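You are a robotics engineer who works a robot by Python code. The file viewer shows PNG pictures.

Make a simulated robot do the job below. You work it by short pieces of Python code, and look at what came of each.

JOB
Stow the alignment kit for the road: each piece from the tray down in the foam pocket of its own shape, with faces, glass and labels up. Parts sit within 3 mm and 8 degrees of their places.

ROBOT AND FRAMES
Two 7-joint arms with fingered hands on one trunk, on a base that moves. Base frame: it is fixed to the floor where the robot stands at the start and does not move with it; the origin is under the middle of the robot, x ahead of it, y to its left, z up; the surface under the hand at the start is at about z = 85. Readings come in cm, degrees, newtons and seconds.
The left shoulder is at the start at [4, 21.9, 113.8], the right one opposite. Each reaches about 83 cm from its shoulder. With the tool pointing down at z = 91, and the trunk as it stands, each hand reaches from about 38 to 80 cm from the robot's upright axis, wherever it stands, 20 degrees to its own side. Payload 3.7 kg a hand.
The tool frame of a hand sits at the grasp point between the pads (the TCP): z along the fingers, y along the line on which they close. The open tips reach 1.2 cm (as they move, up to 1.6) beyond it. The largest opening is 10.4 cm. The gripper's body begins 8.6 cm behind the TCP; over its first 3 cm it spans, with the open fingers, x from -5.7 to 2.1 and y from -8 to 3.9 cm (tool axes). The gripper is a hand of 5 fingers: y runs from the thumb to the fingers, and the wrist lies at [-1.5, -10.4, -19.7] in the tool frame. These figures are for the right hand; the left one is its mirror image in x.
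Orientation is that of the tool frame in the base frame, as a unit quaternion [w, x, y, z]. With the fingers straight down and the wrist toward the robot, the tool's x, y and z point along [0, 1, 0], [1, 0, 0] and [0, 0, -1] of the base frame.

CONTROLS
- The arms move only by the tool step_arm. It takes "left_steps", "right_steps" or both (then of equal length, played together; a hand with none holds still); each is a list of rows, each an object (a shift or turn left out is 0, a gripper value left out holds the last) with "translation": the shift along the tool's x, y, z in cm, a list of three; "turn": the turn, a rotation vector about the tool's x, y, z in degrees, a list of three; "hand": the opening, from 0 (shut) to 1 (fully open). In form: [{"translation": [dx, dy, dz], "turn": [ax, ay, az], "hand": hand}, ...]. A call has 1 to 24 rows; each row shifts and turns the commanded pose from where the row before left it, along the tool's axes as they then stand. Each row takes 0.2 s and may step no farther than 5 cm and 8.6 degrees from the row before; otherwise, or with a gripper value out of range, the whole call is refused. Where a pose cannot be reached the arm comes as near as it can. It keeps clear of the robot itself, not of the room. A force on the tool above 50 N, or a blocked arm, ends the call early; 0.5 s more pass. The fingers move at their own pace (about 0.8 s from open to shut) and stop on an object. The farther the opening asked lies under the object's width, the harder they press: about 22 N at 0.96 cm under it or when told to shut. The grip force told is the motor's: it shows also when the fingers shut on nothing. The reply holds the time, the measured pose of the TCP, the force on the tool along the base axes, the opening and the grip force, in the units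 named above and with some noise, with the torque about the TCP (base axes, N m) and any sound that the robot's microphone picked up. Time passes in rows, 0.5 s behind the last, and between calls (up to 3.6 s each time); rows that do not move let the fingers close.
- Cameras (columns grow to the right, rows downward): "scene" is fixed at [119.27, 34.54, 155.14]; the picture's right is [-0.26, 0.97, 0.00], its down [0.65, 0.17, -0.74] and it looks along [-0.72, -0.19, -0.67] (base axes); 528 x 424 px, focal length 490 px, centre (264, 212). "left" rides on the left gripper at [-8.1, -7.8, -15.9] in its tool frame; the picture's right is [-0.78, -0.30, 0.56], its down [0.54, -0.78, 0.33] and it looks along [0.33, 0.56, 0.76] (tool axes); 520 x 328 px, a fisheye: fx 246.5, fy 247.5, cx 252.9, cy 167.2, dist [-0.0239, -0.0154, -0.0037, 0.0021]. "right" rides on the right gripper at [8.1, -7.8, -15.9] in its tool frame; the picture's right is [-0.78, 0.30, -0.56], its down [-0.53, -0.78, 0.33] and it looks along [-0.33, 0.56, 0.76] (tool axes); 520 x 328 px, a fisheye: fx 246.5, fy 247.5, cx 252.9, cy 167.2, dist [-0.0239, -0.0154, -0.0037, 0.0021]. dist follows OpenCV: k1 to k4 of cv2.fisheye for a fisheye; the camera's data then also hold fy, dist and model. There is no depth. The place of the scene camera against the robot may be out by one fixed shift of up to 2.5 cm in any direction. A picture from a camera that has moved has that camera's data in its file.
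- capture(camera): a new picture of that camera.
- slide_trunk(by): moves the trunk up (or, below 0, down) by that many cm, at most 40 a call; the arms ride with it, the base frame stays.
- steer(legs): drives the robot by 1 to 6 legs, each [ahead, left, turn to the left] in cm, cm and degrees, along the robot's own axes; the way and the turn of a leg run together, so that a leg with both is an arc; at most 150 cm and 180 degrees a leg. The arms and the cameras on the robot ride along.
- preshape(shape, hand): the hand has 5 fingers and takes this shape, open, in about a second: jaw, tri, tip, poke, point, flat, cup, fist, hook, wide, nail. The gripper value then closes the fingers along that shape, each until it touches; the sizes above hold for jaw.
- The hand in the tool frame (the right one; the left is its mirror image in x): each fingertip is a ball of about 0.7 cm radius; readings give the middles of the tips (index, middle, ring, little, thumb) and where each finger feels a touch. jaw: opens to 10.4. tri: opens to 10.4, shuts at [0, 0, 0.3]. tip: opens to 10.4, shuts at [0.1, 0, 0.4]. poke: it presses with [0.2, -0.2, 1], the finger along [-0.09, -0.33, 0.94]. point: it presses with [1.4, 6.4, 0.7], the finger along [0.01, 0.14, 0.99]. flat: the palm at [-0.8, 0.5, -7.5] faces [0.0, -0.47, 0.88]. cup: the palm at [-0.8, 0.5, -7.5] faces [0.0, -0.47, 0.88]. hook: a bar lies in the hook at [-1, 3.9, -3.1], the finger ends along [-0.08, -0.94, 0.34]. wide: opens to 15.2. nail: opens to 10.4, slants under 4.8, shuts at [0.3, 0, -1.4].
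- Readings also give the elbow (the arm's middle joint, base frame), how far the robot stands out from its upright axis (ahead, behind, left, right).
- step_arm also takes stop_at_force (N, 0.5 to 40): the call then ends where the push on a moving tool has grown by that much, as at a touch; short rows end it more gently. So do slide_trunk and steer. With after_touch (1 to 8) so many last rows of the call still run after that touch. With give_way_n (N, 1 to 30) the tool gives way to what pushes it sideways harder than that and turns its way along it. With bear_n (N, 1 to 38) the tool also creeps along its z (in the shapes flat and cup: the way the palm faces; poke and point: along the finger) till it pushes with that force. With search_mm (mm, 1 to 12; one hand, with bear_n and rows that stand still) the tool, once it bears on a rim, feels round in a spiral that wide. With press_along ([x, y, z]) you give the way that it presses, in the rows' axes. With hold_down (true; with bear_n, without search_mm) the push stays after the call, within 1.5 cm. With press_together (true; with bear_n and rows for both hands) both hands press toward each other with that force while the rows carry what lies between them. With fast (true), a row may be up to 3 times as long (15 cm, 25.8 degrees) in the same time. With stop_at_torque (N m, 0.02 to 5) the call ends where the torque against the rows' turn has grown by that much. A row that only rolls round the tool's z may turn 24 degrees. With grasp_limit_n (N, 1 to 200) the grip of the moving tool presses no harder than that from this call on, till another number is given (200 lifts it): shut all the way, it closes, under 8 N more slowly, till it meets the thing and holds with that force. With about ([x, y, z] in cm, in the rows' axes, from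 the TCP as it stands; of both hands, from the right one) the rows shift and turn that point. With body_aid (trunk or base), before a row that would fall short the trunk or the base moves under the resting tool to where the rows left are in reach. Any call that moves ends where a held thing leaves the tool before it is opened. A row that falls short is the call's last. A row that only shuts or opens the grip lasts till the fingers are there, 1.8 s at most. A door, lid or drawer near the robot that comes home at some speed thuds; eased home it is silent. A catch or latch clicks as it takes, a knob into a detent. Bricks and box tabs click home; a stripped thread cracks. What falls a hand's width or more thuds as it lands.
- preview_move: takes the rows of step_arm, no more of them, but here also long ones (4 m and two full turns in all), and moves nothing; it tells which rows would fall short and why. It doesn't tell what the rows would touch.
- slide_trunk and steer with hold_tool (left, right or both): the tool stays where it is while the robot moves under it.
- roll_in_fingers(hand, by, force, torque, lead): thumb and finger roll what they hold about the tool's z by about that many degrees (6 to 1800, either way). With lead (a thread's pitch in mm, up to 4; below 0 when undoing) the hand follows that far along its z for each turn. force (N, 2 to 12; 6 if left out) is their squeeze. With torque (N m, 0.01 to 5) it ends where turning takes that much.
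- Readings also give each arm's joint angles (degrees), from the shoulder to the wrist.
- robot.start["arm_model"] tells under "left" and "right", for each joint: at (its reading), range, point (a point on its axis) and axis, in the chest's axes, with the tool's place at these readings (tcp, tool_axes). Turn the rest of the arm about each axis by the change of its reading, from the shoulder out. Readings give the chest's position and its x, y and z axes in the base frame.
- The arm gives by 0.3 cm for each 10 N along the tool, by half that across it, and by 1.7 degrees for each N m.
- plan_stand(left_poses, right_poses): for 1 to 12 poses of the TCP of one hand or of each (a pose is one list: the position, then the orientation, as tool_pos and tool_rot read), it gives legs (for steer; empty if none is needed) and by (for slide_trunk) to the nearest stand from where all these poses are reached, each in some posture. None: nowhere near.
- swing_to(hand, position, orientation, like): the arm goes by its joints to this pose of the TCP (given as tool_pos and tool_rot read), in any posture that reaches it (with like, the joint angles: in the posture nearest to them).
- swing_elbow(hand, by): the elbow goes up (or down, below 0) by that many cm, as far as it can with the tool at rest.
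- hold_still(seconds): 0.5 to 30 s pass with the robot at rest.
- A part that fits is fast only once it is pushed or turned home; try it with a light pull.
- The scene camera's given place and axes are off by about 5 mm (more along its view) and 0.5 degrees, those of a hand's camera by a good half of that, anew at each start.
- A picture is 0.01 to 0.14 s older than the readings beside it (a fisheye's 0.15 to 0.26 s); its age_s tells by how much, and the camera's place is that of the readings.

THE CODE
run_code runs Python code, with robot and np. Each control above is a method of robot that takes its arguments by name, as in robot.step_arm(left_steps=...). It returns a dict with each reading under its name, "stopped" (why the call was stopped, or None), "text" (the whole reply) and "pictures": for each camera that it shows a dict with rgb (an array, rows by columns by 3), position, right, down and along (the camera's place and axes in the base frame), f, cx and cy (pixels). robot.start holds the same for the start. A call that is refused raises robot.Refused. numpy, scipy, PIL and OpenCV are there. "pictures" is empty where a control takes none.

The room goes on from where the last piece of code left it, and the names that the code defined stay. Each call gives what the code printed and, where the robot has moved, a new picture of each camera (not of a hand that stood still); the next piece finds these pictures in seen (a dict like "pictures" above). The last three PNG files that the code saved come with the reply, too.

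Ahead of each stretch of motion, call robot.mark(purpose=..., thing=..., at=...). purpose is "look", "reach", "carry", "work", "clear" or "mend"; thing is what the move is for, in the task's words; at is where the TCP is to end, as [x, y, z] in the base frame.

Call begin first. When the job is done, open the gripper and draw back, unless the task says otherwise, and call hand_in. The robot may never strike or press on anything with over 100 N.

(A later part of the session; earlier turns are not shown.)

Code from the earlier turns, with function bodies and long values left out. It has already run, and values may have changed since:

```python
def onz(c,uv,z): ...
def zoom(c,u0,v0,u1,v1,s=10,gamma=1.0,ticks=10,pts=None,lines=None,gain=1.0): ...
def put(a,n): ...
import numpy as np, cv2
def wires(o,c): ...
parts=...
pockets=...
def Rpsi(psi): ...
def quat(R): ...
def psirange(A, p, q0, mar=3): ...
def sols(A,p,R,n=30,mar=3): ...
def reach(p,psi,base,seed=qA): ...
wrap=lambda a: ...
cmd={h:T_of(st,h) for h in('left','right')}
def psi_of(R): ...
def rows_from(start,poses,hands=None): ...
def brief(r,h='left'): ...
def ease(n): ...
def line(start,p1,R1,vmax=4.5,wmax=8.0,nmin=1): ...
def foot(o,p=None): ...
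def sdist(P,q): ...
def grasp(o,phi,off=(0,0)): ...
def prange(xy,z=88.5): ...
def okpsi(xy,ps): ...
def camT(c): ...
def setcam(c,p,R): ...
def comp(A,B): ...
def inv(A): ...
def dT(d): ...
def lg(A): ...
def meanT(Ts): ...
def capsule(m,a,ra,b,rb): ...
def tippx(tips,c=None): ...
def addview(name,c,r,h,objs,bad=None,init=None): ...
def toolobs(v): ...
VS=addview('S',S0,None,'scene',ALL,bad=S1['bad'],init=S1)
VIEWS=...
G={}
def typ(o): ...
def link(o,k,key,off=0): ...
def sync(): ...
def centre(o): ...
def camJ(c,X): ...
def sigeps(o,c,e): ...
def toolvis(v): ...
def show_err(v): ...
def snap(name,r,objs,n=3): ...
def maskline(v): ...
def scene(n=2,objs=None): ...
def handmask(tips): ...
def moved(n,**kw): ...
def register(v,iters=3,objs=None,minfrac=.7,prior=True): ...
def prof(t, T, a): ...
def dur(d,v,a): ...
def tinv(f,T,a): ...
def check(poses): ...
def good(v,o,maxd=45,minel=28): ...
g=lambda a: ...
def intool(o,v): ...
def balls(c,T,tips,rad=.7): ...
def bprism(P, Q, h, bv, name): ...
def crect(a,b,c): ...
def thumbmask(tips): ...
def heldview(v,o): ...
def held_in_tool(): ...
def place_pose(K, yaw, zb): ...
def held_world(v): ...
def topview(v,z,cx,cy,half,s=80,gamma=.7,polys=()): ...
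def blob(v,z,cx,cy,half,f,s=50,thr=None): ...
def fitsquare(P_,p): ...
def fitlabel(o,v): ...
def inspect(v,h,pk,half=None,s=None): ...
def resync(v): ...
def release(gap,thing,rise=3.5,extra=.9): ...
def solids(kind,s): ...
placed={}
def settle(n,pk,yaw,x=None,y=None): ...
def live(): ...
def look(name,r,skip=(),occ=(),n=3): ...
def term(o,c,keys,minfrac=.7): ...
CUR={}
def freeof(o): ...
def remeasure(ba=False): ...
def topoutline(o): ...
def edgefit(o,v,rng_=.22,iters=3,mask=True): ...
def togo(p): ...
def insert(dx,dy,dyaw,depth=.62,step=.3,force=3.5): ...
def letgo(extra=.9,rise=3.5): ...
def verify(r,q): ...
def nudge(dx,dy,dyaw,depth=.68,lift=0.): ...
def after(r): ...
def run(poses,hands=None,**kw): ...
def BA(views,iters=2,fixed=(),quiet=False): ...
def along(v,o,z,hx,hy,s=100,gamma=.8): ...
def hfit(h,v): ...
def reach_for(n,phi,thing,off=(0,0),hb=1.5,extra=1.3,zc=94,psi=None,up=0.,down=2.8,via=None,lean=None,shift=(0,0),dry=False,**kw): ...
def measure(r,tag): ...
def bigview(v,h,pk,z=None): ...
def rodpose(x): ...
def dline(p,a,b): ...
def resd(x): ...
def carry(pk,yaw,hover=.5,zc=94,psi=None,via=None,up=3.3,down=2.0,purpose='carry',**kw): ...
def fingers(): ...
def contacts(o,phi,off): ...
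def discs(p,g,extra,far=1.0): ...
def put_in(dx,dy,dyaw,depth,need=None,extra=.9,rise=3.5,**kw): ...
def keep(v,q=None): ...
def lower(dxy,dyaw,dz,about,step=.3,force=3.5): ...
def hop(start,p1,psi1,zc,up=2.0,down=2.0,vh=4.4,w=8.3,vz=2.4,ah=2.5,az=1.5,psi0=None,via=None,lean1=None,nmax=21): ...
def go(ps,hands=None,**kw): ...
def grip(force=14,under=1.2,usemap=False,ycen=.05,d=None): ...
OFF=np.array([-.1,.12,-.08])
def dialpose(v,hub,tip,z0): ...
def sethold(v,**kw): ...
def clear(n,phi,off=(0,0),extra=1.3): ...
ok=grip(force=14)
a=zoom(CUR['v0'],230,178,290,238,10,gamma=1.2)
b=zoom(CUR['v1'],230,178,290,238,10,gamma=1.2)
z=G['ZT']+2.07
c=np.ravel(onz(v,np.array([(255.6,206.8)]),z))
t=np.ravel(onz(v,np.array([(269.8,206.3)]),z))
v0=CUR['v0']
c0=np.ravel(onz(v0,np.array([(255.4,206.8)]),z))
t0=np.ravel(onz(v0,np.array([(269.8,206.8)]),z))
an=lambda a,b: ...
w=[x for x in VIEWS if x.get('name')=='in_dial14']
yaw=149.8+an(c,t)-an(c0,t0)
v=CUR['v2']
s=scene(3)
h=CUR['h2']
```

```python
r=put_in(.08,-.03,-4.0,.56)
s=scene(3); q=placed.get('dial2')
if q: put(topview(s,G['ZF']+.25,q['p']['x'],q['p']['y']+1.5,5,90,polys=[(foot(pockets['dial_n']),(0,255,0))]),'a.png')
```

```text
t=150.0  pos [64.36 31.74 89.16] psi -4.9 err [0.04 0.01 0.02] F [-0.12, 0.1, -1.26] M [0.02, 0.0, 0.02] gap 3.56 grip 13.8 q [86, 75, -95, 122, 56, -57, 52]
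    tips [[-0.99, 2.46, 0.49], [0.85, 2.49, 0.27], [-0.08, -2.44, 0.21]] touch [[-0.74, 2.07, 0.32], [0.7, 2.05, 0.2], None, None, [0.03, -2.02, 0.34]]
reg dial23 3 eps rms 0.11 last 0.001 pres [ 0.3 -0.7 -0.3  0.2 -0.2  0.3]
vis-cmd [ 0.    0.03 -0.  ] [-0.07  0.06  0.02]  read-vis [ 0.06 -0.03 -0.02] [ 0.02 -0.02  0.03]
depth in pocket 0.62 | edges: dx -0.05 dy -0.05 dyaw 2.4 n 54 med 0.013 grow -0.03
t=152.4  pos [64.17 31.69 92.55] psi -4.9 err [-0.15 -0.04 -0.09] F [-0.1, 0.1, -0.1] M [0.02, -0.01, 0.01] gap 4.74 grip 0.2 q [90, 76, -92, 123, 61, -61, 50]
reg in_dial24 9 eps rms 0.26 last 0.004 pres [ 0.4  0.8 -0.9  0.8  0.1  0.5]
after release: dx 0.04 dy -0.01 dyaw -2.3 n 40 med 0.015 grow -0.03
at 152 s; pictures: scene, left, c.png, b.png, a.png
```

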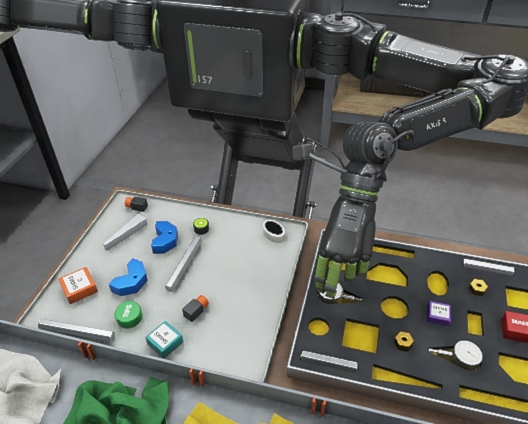

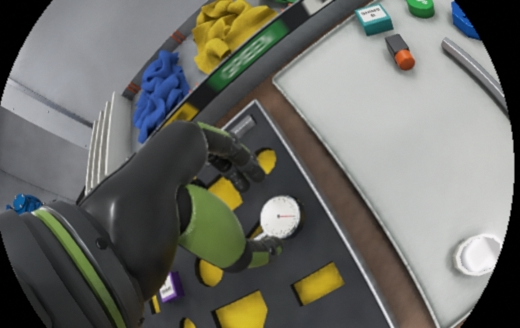

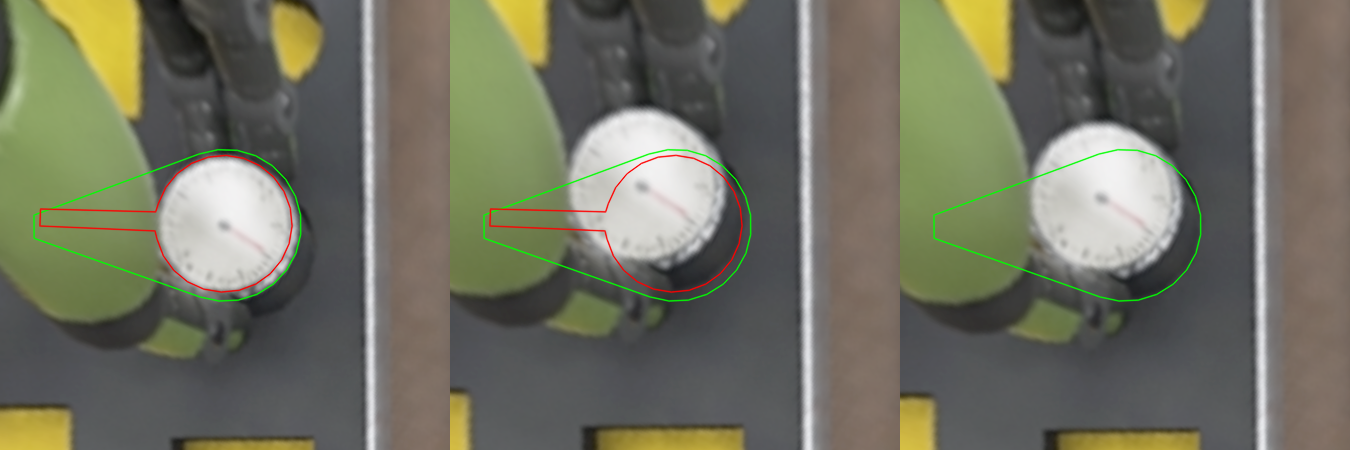

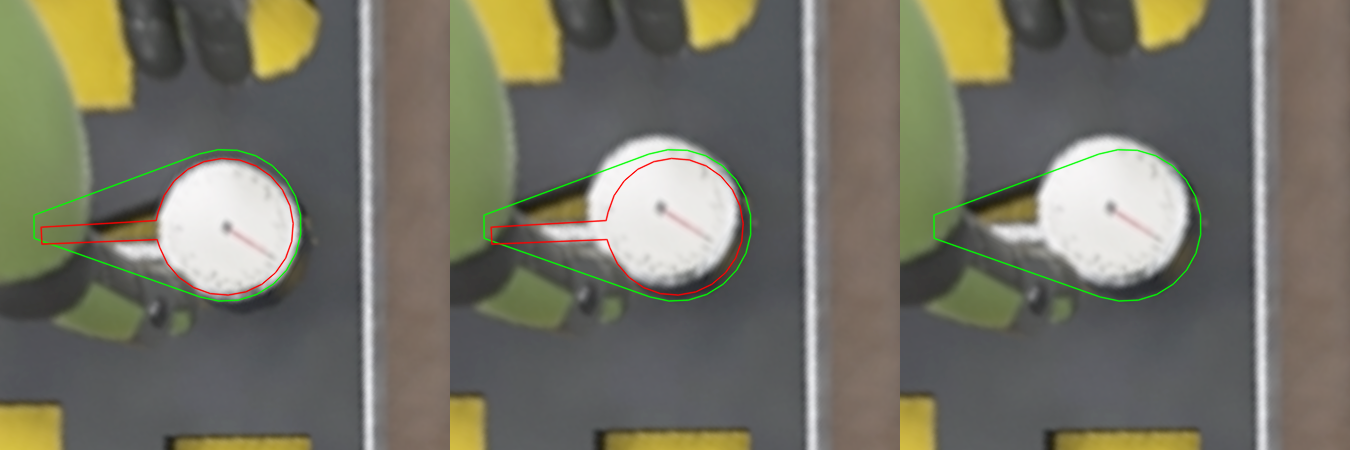

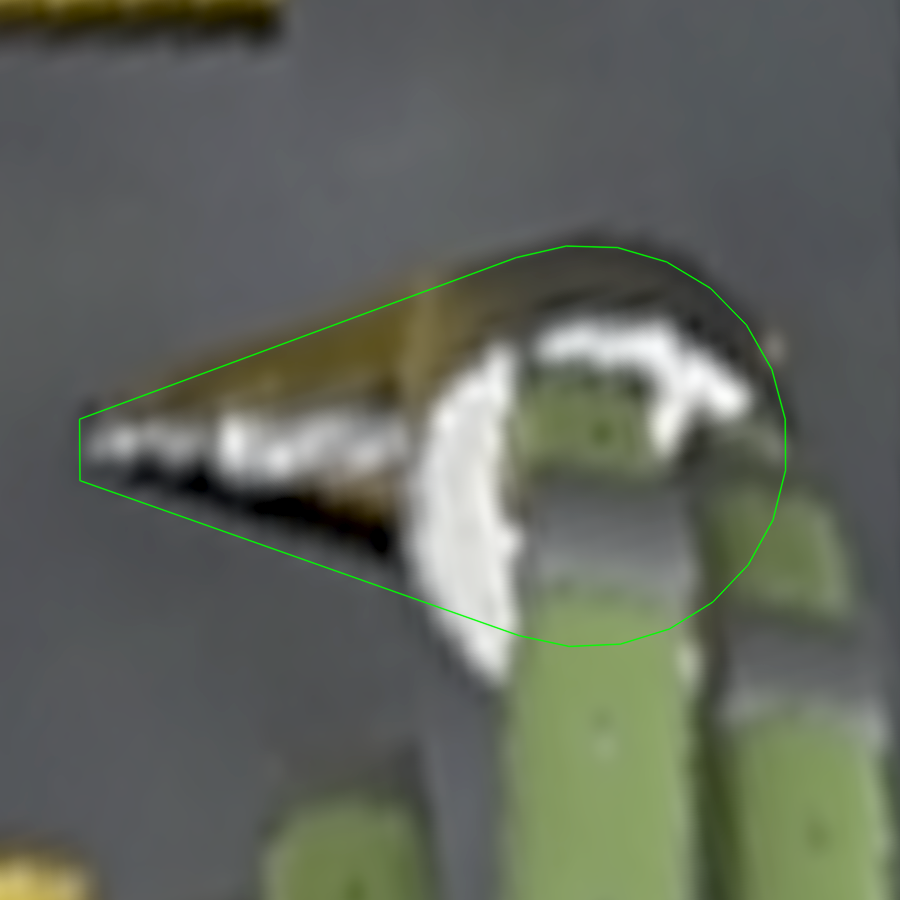

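```python
keep(CUR['v4'],placed['dial2'])
OFF[:]=(0,-.08,0)
r=reach_for('mirror',0,'mirror',hb=1.45,extra=1.3)
```

```text
mirror w 5.22 psi 52.5 [50.6  18.06 87.31] clear [(9.5, 'level'), (11.9, 'rodL1')] rows 13
t=155.1  pos [50.74 17.89 87.3 ] psi 52.7 err [ 0.14 -0.25 -0.01] F [-0.19, -0.4, -0.54] M [0.0, 0.0, 0.03] gap 6.46 grip 0.1 q [99, 27, -116, 139, 69, -105, 165]
reg mirror0 4 eps rms 0.08 last 0.007 pres [ 1.2  0.4  0.5  0.2 -0.4  0.5]
vis-cmd [ 0.16 -0.16 -0.01] [-0.14  0.09  0.03]  read-vis [ 0.06 -0.08  0.04] [0.04 0.02 0.05]
map x=50.67 y=18.15 yaw=52.54 | seen x=50.74 y=18.15 yaw=53.44 (array([0.13, 0.14, 1.8 ]), array([ 0.13,  0.13, -0.11]), np.float64(0.9))
at 155 s; pictures: scene, left, a.png
```

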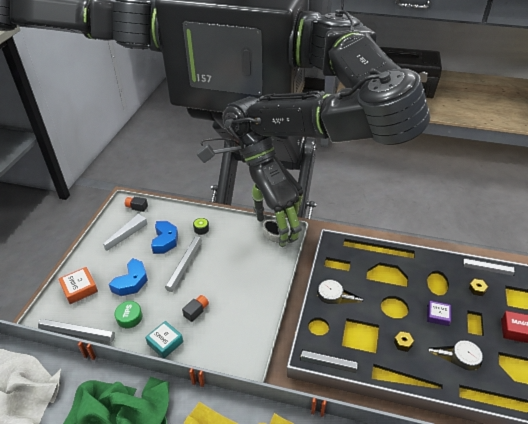

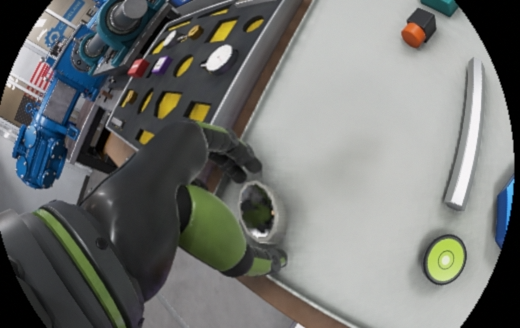

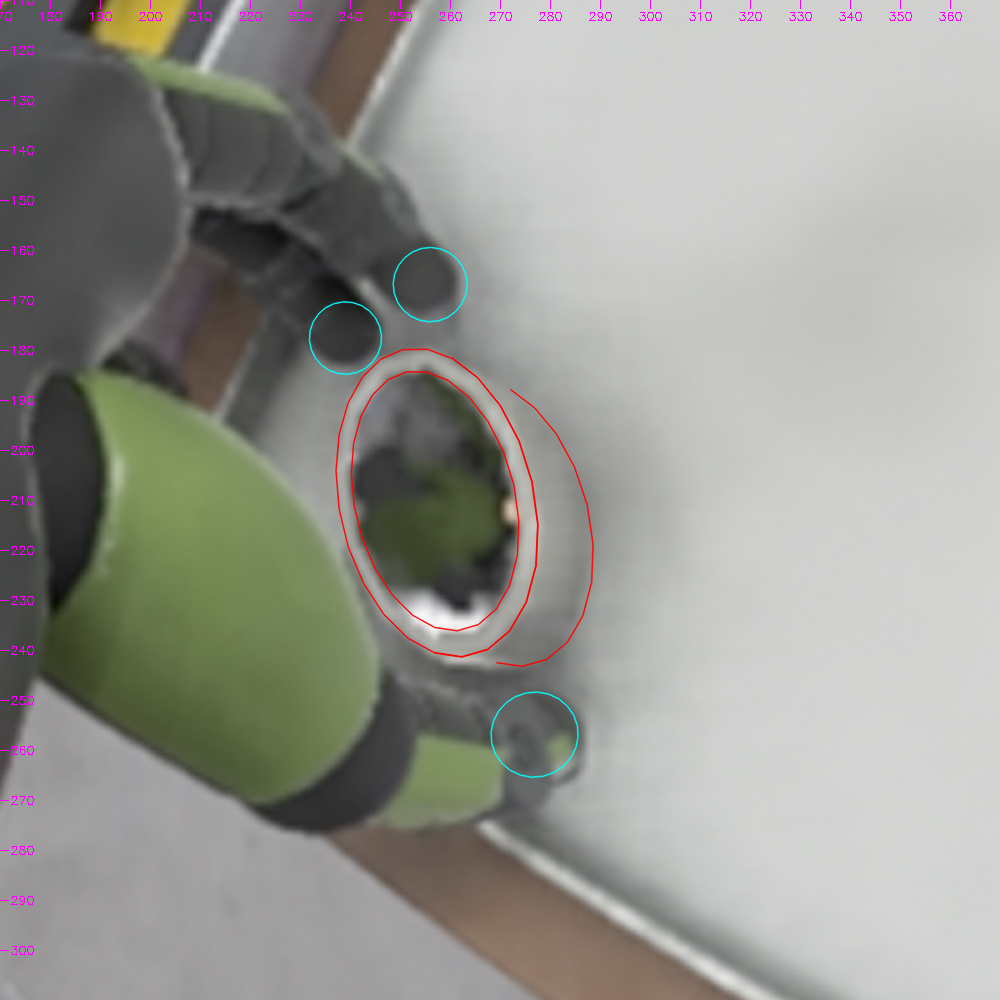

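```python
ok=grip(force=12,d=(-.1,.08,0)); print(ok)
```

```text
t=157.3  pos [50.53 18.12 87.31] psi 52.7 err [ 0.03 -0.1  -0.  ] F [0.13, -0.03, 0.55] M [0.03, 0.01, 0.02] gap 4.75 grip 11.9 q [99, 27, -116, 139, 69, -105, 165]
    tips [[-0.97, 3.09, 0.4], [0.92, 3.29, 0.41], [0.03, -3.2, 0.36]] touch [[-0.68, 2.71, 0.42], [0.68, 2.74, 0.41], None, None, [0.16, -2.57, 0.3]]
reg mirror1 4 eps rms 0.07 last 0.004 pres [-1.3 -0.4 -0.2  0.1  0.   0.5]
gripped x=50.77 y=18.21 yaw=52.89 (array([0.02, 0.25, 1.83]), array([ 0.02,  0.24, -0.08]), np.float64(0.3))
   edges say {'x': -0.05, 'y': 0.01, 'yaw': -1.11} n 62 med 0.020 grow 0.03
True
at 157 s; pictures: scene, left, b.png
```

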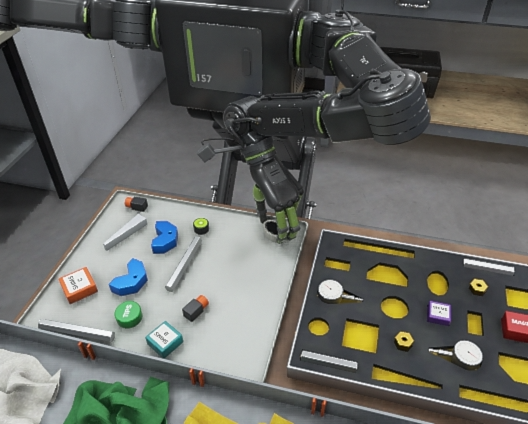

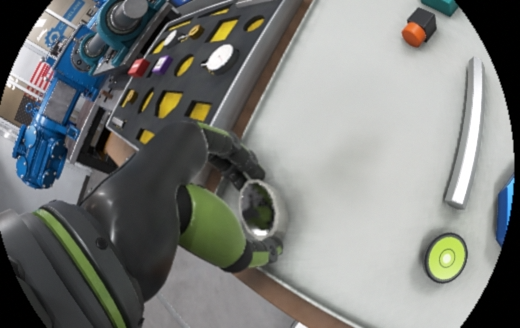

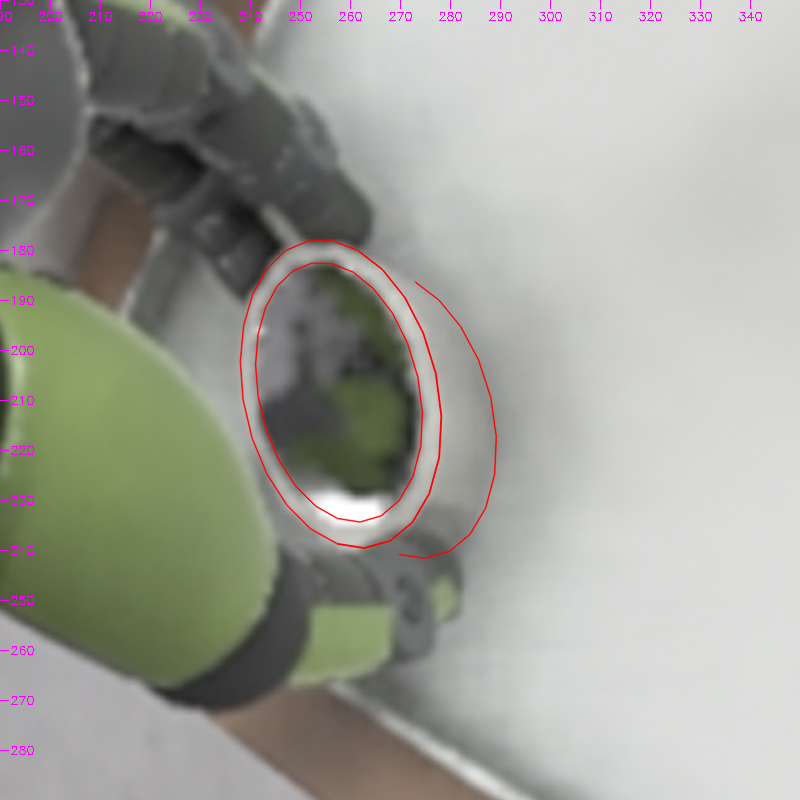

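```python
OFF[:]=(0,.03,0)
r=carry('mirror',0.43,hover=.5)
```

```text
carry to [57.   49.61 90.22] psi 0.1 rows 17
left hand would fall short: row 4, 5, 6, 7, 8, 9, 10, 11, 12 (row 4: joint 4 at its end (1 is at the shoulder); short by 0.5 cm and 1.0 degrees; another posture of the arm reaches the last pose; with body_aid the robot looks for a place from which the rows are in reach)
left fingertips at the last pose, as now bent (base frame): [[60.0, 48.6, 89.8], [60.1, 50.4, 89.8], [56.3, 52.0, 96.6], [56.2, 53.1, 97.1], [53.8, 49.5, 89.9]]
at 157 s; pictures: scene
```

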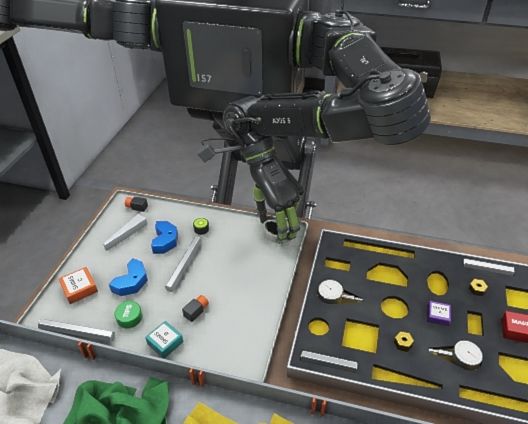

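```python
SH=np.array([22.72,24.09,113.7])
def wdist(P_): return np.round([np.linalg.norm(p+R@np.array([1.5,-10.4,-19.7])-SH) for p,R in P_],1)
tg,a=place_pose(pockets['mirror']['p'],.43,G['ZF']+.5)
for via in (None,(58,28),(60,30)):
    P_=hop(cmd['left'],tg-OFF,a,93.5,up=3.3,down=2.,psi0=CUR['psi'],via=via); print(via,len(P_),wdist(P_))
```

```text
None 14 [24.9 24.5 23.9 22.6 21.1 20.6 21.5 23.8 27.2 31.2 34.4 35.9 36.2 36.2]
(58, 28) 35 [25.1 25.  24.9 24.8 24.7 24.5 24.4 24.9 26.6 29.8 34.8 41.5 49.5 58.1
 66.9 74.9 81.4 85.6 86.6 84.6 80.2 74.2 67.3 60.1 53.3 47.2 42.3 38.7
 36.6 36.1 36.1 36.2 36.2 36.2 36.2]
(60, 30) 36 [25.1 25.  24.9 24.8 24.7 24.5 24.4 24.8 26.1 28.9 33.5 39.8 47.5 56.1
 65.  73.5 80.9 86.4 89.1 88.7 85.5 80.2 73.6 66.4 59.1 52.3 46.4 41.6
 38.3 36.5 36.1 36.1 36.2 36.2 36.2 36.2]
at 157 s; pictures: none, as the robot has not moved
```

```python
P_=hop(cmd['left'],tg-OFF,a,94,up=3.3,down=2.,psi0=CUR['psi'],via=(5,0)); print(wdist(P_))
r=carry('mirror',0.43,hover=.5,via=(5,0))
```

```text
[24.9 24.5 24.2 24.  24.1 24.7 25.7 27.2 29.  31.1 33.4 35.2 36.  36.2
 36.2]
carry to [57.   49.61 90.22] psi 0.1 rows 18
t=161.6  pos [56.92 49.31 90.31] psi 0.2 err [-0.08 -0.27  0.09] F [0.11, -0.02, -0.32] M [-0.02, 0.02, -0.02] gap 4.74 grip 12.4 q [121, 106, -122, 115, 74, -56, 14]
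    tips [[-0.97, 3.09, 0.4], [0.92, 3.29, 0.41], [0.03, -3.2, 0.36]] touch [[-0.68, 2.72, 0.37], [0.63, 2.68, 0.29], None, None, [0.1, -2.58, 0.17]]
reg mirror2 9 eps rms 0.37 last 0.026 pres [ 1.7 -2.1  0.2  0.4  0.7 -2. ]
vis-cmd [-0.24 -0.07  0.02] [-0.13 -0.12  0.31]  read-vis [ 0.16 -0.14  0.03] [-0.05 -0.04 -0.17]
to go: as gripped dx 0.23 dy 0.10 dyaw -0.3 | fit dx 0.37 dy 0.05 dyaw -1.7 | edges dx 0.22 dy 0.11 dyaw 1.2 n 47 med 0.014 grow 0.02 | above foam 0.52
at 162 s; pictures: scene, left, c.png, a.png
```

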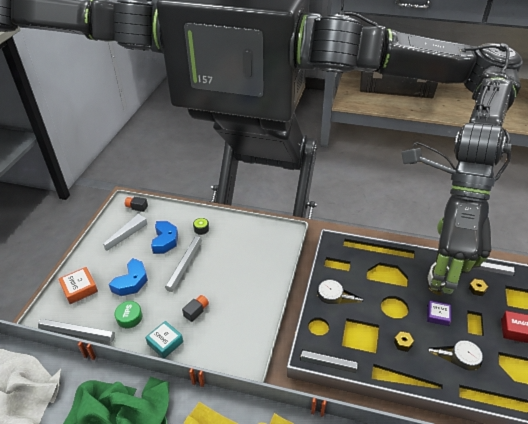

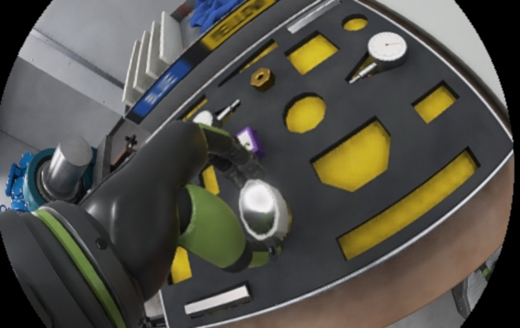

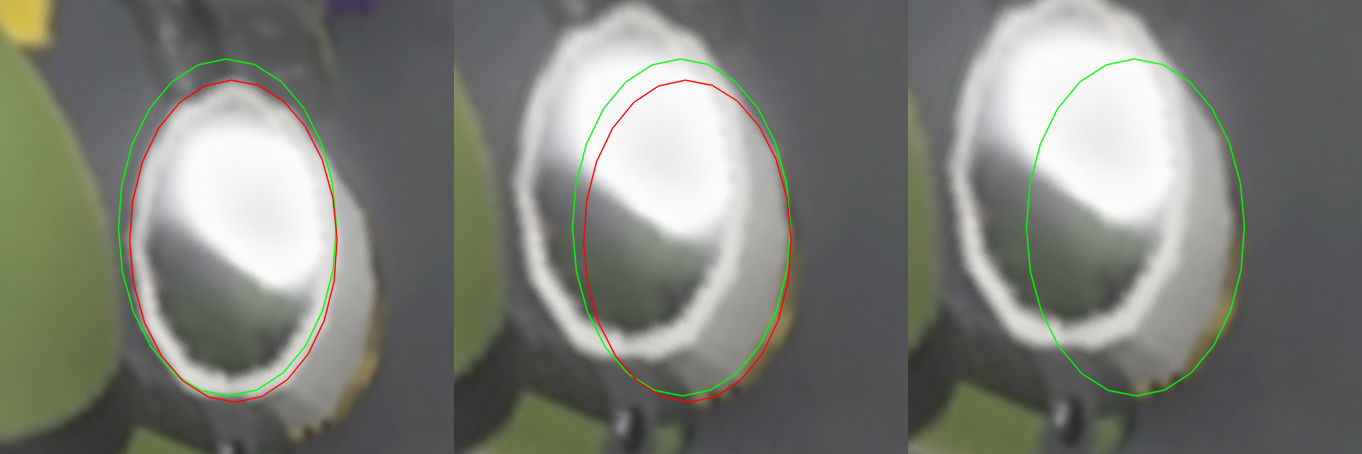

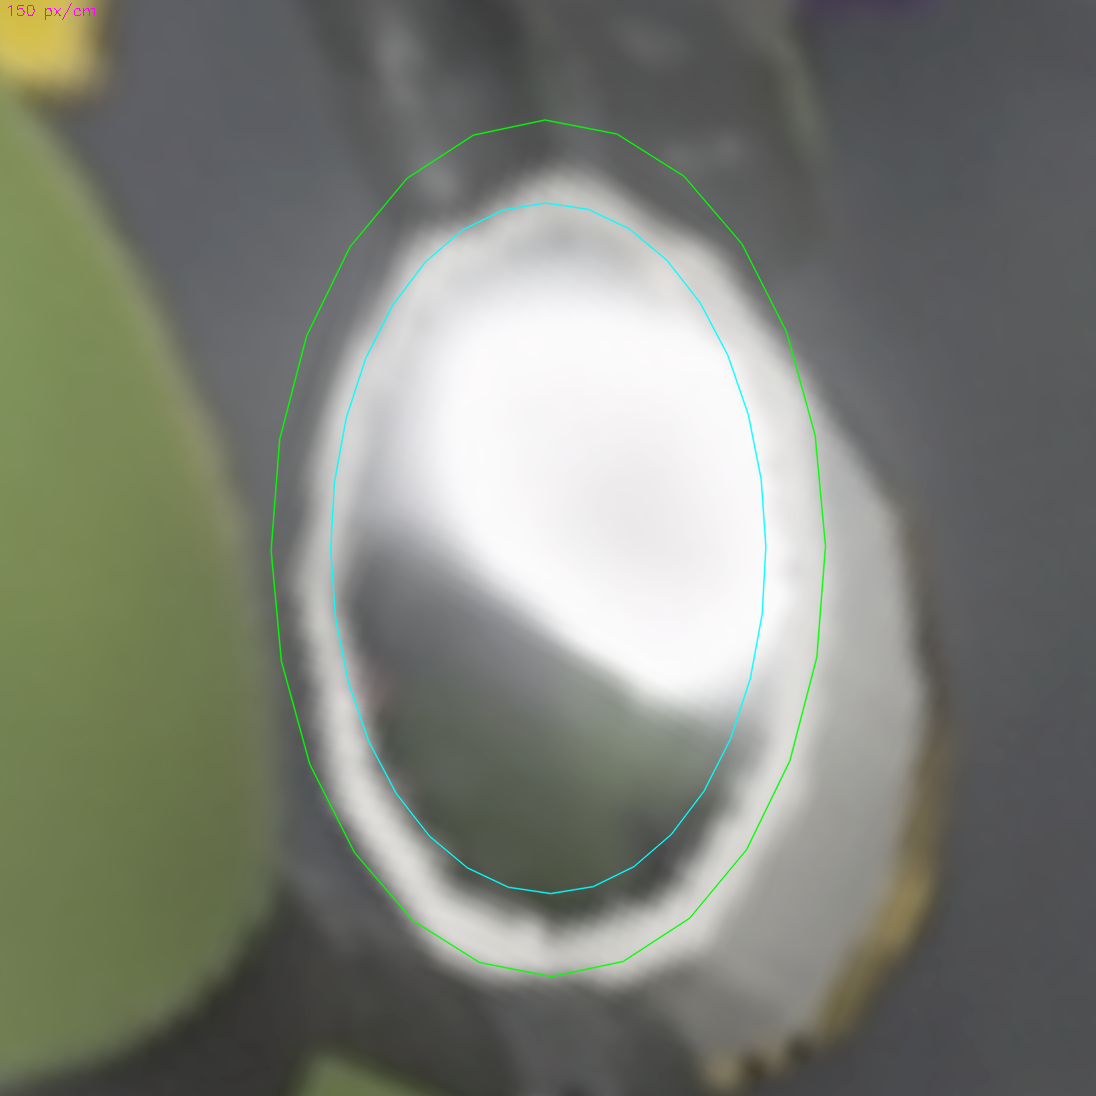

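```python
v=CUR['v2']; print([o['name'] for o in v['objs']])
bad=[o for o in v['objs'] if not o.get('pocket')]
v['occ']+=bad; v['objs']=[o for o in v['objs'] if o.get('pocket')]
register(v,5); show_err(v)
h=held_world(v); pe,info=edgefit(h,v); print(togo(h['p']),'|',togo(pe),info)
L=[]
for o in v['objs']+[pockets['mirror']]: L+=wires(o,v)
put(zoom(v,230,20,500,280,4,gamma=.8,lines=L),'a.png')
put(inspect(v,h,pockets['mirror']),'c.png')
```

```text
['pk_rodL_n', 'pk_rodL_f', 'pk_clamp_n', 'pk_clamp_f', 'pk_V_n', 'pk_V_f', 'pk_shimB', 'pk_shimC', 'pk_tips', 'pk_level', 'pk_wedge', 'in_shimA', 'in_magnet', 'in_nut2', 'in_nut1', 'in_dial1', 'in_dial2']
reg mirror2 7 eps rms 0.07 last 0.001 pres [ 2.  -2.   0.4  0.4  0.2 -1.4]
vis-cmd [-0.23 -0.06  0.01] [-0.16 -0.12  0.28]  read-vis [ 0.16 -0.16  0.04] [-0.02 -0.04 -0.14]
dx 0.23 dy 0.09 dyaw -0.3 | dx 0.22 dy 0.10 dyaw 1.2 n 47 med 0.014 grow 0.02
at 162 s; pictures: a.png, c.png
```

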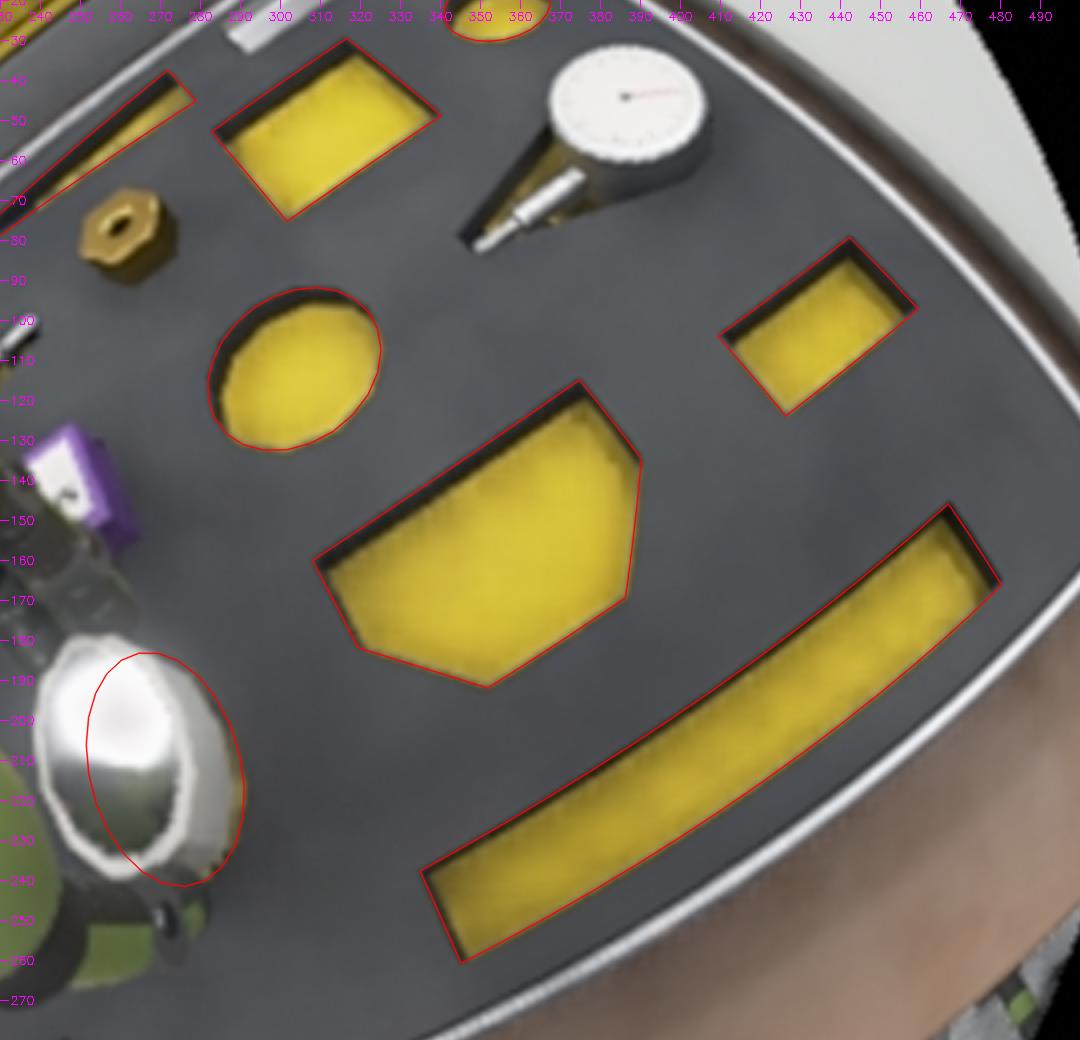

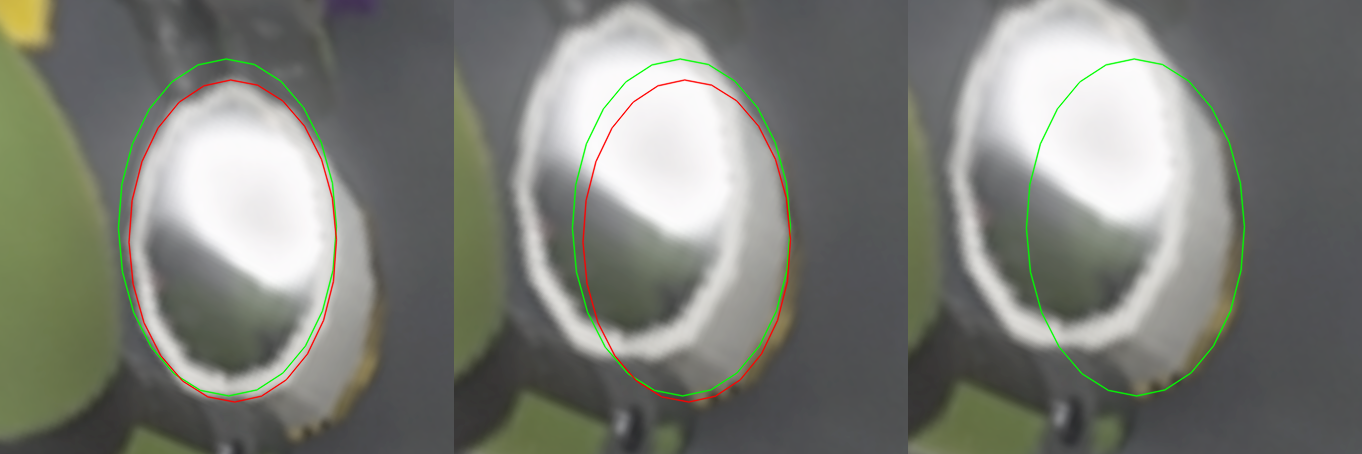

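```python
r=put_in(.22,.09,.5,.52,extra=.8)
```

```text
t=163.2 STOP stopped in row 6 (left hand): the force on the tool changed by as much pos [57.16 49.45 89.64] psi 0.6 err [-0.06 -0.22  0.46] F [-1.2, -0.6, 1.3] M [-0.02, -0.01, 0.01] gap 4.73 grip 11.9 q [120, 105, -122, 115, 73, -54, 16]
    tips [[-0.97, 3.09, 0.4], [0.82, 3.12, 0.32], [-0.03, -3.21, 0.33]] touch [[-0.69, 2.66, 0.33], [0.68, 2.66, 0.38], None, None, [0.08, -2.66, 0.22]]
reg mirror3 9 eps rms 0.29 last 0.011 pres [ 0.7  0.2 -0.8 -0.2  0.5 -2. ]
vis-cmd [-0.08 -0.17  0.52] [-0.16 -0.14  0.3 ]  read-vis [-0.01 -0.06 -0.06] [-0.03  0.02 -0.2 ]
depth in pocket 0.02 | edges: dx -0.10 dy 0.09 dyaw 0.5 n 58 med 0.015 grow 0.01
NOT RELEASED
at 163 s; pictures: scene, left, c.png
```

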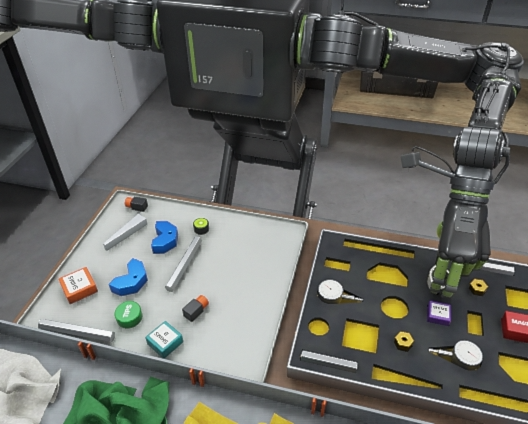

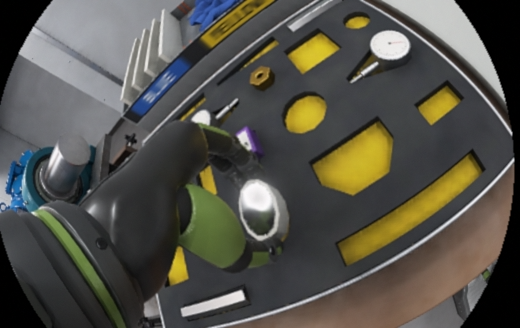

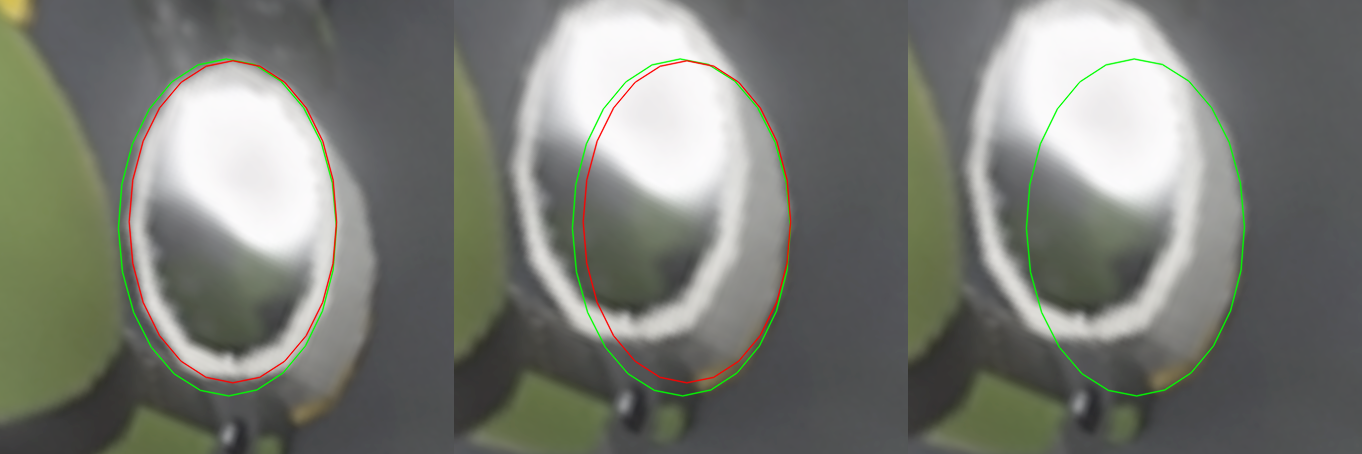

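```python
print(cmd['left'][0], toolvis(CUR['v3'])[0])
```

```text
[57.22419828 49.67259282 89.67303274] [57.14405204 49.50622112 89.70340514]
at 163 s; pictures: none, as the robot has not moved
```

```python
r=nudge(-.07,.10,.3,depth=.52,lift=.05)
```

```text
t=164.4  pos [57.11 49.59 89.09] psi 1.1 err [-0.04 -0.18 -0.08] F [-2.1, -1.8, 0.9] M [-0.01, 0.02, 0.0] gap 4.72 grip 11.6 q [120, 105, -123, 114, 72, -53, 16]
    tips [[-0.97, 3.09, 0.4], [0.82, 3.12, 0.32], [0.08, -3.23, 0.27]] touch [[-0.74, 2.58, 0.38], [0.68, 2.7, 0.44], None, None, [0.1, -2.66, 0.29]]
reg mirror3 9 eps rms 0.28 last 0.017 pres [-0.4 -0.7 -2.  -0.4  0.2 -0.1]
vis-cmd [-0.06 -0.2   0.07] [-0.18 -0.27  0.34]  read-vis [ 0.05  0.04 -0.16] [-0.    0.03 -0.02]
depth in pocket 0.48 | edges: dx 0.01 dy 0.08 dyaw 2.5 n 61 med 0.019 grow -0.02
at 164 s; pictures: scene, left, c.png
```

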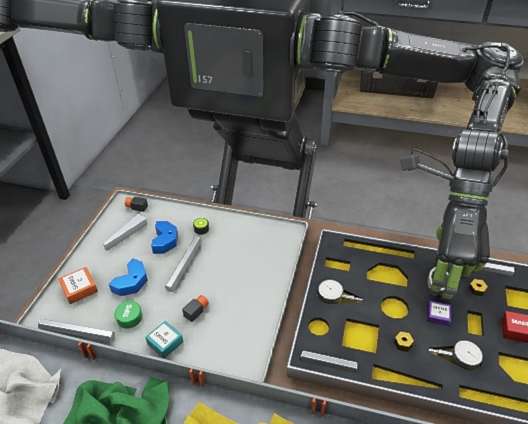

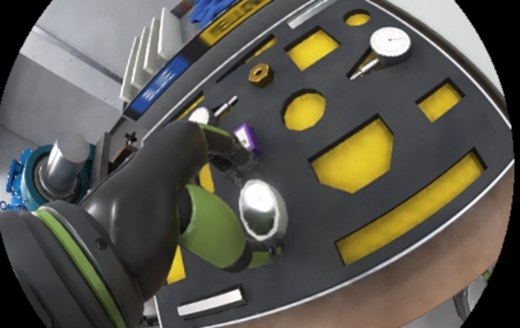

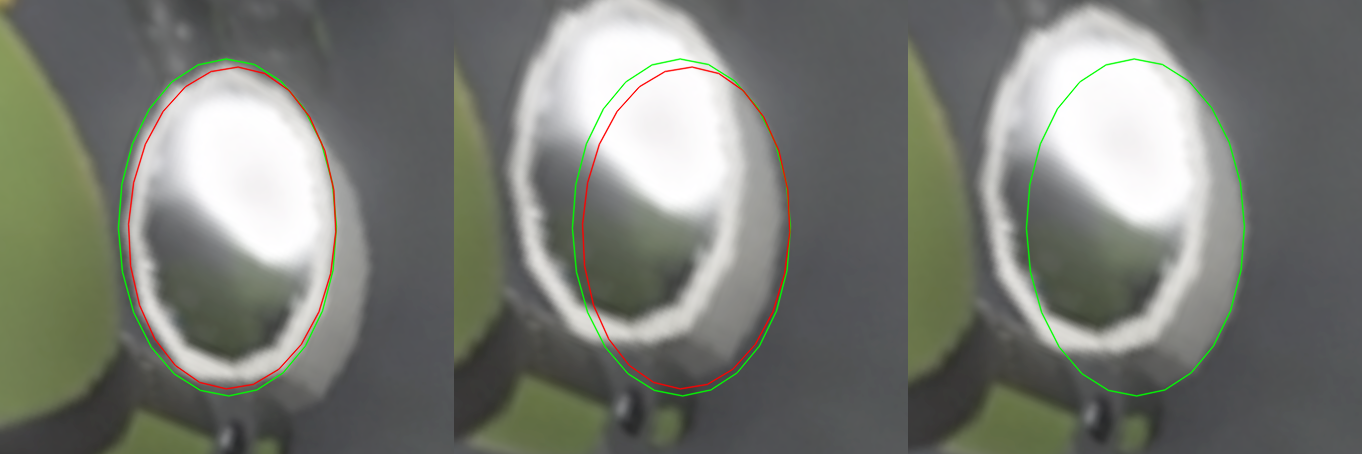

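```python
r=letgo(extra=.8)
v=CUR['v4']; q=placed['mirror']
put(zoom(v,220,160,330,270,8,gamma=.9,lines=wires(q,v)),'a.png')
```

```text
t=166.2  pos [57.14 49.5  92.67] psi 1.3 err [-0.01 -0.27 -0.  ] F [0.7, 0.0, 1.3] M [-0.01, 0.01, 0.01] gap 6.14 grip 0.0 q [120, 105, -117, 115, 75, -59, 16]
reg in_mirror4 10 eps rms 0.33 last 0.028 pres [ 0.7  0.3  4.7  0.7 -0.2 -0.8]
after release: dx -0.07 dy 0.06 dyaw 1.3 n 49 med 0.026 grow 0.01
at 166 s; pictures: scene, left, b.png, a.png
```

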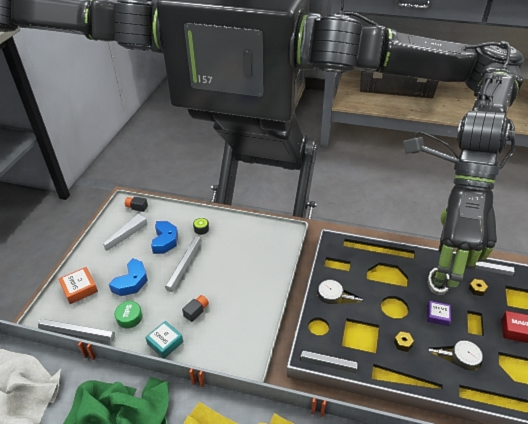

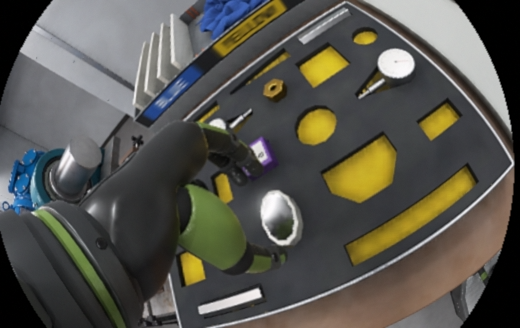

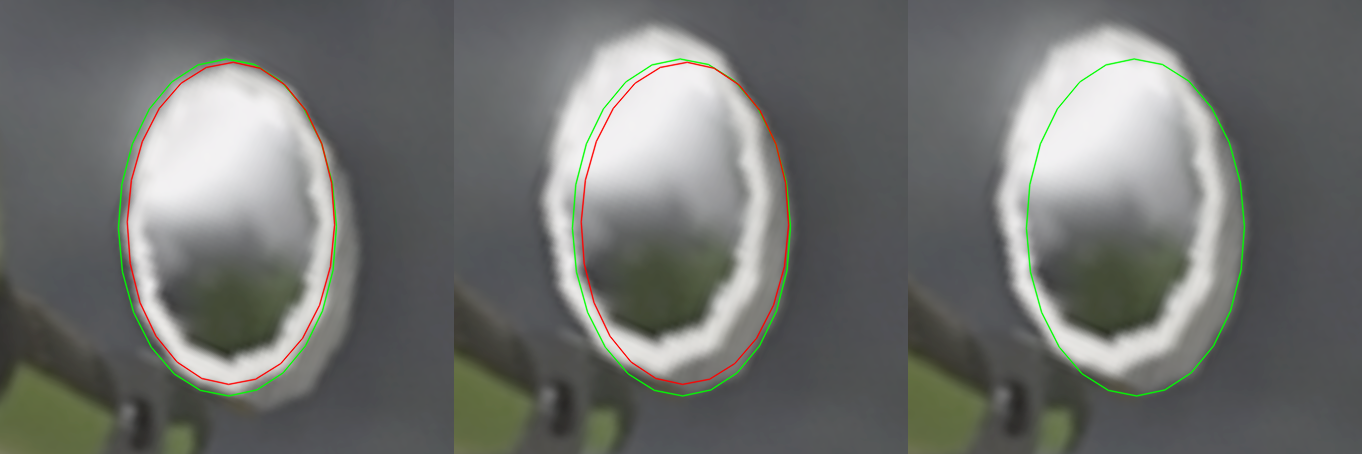

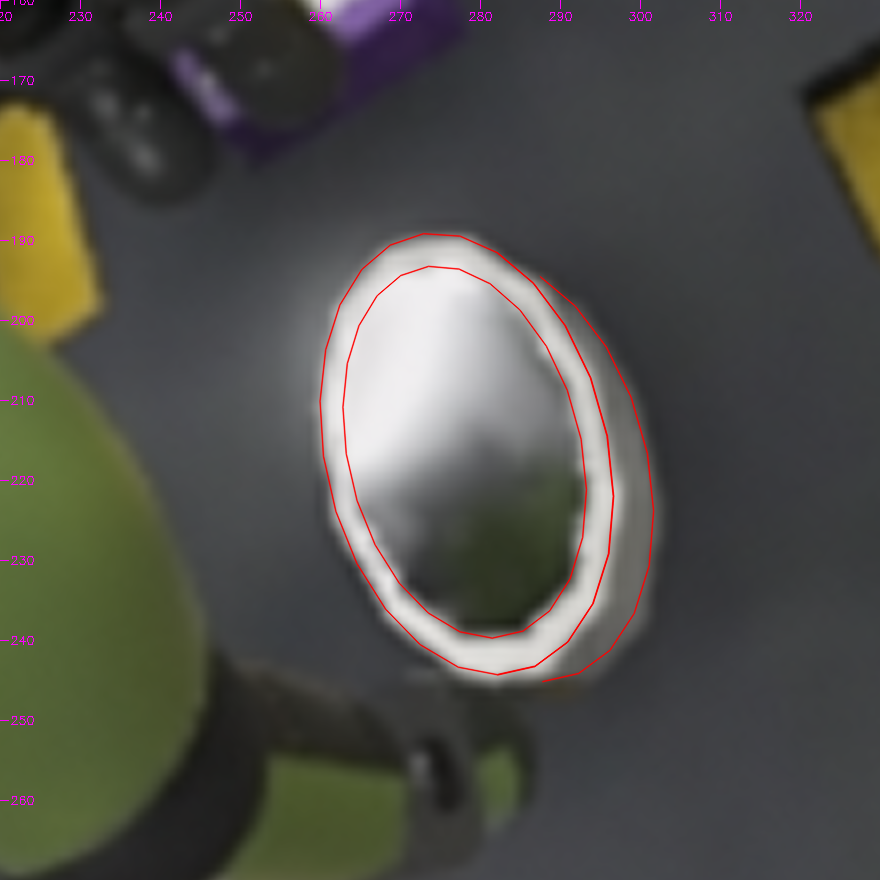

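```python
keep(CUR['v4'],placed['mirror'])
NOLM=('rod','dial','mirror')
def look(name,r,skip=(),occ=(),n=3):
    v=snap(name,r,[],n); L_=[o for o in live() if not any(o is k for k in skip)]
    v['objs']=[o for o in L_ if good(v,o) and not(o['kind'] in NOLM and 'pk' in o)]; v['occ']=[o for o in L_ if not o.get('pocket') and not any(o is k for k in v['objs'])]+list(occ)
    return v
for v in VIEWS:
    bad=[o for o in v['objs'] if o['kind'] in NOLM and 'pk' in o]
    if bad: v['objs']=[o for o in v['objs'] if not any(o is b for b in bad)]; v['occ']=list(v.get('occ',[]))+bad
print(len(VS), type(VS))
vs=list(VS.values()) if isinstance(VS,dict) else VS
rows=[]
for pk in('clamp_n','clamp_f'):
    o=pockets[pk]; K=o['p']; c=[v for v in vs if o['name'] in v.get('used',[]) and 'tips' in v]
    c=sorted(c,key=lambda v:np.linalg.norm(v['position']-centre(o)))[:6]
    print(pk,[(v['name'],round(np.linalg.norm(v['position']-centre(o)),1)) for v in c])
    ims=[topview(v,G['ZF'],K['x'],K['y'],3.,70) for v in c[:3]]
    rows.append(np.hstack(ims))
put(np.vstack(rows),'a.png')
```

```text
17 <class 'dict'>
Traceback (most recent call last):
  File "code101", line 14, in <module>
    o=pockets[pk]; K=o['p']; c=[v for v in vs if o['name'] in v.get('used',[]) and 'tips' in v]
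                                                              ^^^^^
AttributeError: 'numpy.ndarray' object has no attribute 'get'
at 166 s; pictures: none, as the robot has not moved
```

```python
vs=list(VIEWS)+[CUR[k] for k in('v2','v3')]
rows=[]
for pk in('clamp_n','clamp_f'):
    o=pockets[pk]; K=o['p']; c=[v for v in vs if 'tips' in v and any(q is o for q in v['objs']) and term(o,v,[],.9) is not None]
    c=sorted(c,key=lambda v:np.linalg.norm(v['position']-centre(o)))[:6]
    print(pk,[(v['name'],round(np.linalg.norm(v['position']-centre(o)),1)) for v in c])
    ims=[topview(v,G['ZF'],K['x'],K['y'],3.,75) for v in c[:3]]
    while len(ims)<3: ims.append(ims[0]*0)
    rows.append(np.hstack(ims))
put(np.vstack(rows),'a.png')
o=parts['clamp2']; c=sorted([v for v in vs+[CUR['v0']] if 'tips' in v and any(q is o for q in v['objs'])],key=lambda v:np.linalg.norm(v['position']-centre(o)))[:3]
put(np.hstack([topview(v,G['ZT']+1.1,o['p']['x'],o['p']['y'],3.5,64,polys=[(foot(o),(0,255,0))]) for v in c]),'b.png')
```

```text
clamp_n [('A3', np.float64(20.8)), ('mirror3', np.float64(21.6)), ('in_dial24', np.float64(22.3)), ('in_nut24', np.float64(22.3)), ('mirror2', np.float64(22.6)), ('A5', np.float64(23.1))]
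clamp_f [('magnet2', np.float64(20.7)), ('in_magnet4', np.float64(22.7)), ('in_dial14', np.float64(23.0)), ('in_dial24', np.float64(38.5))]
at 166 s; pictures: a.png, b.png
```

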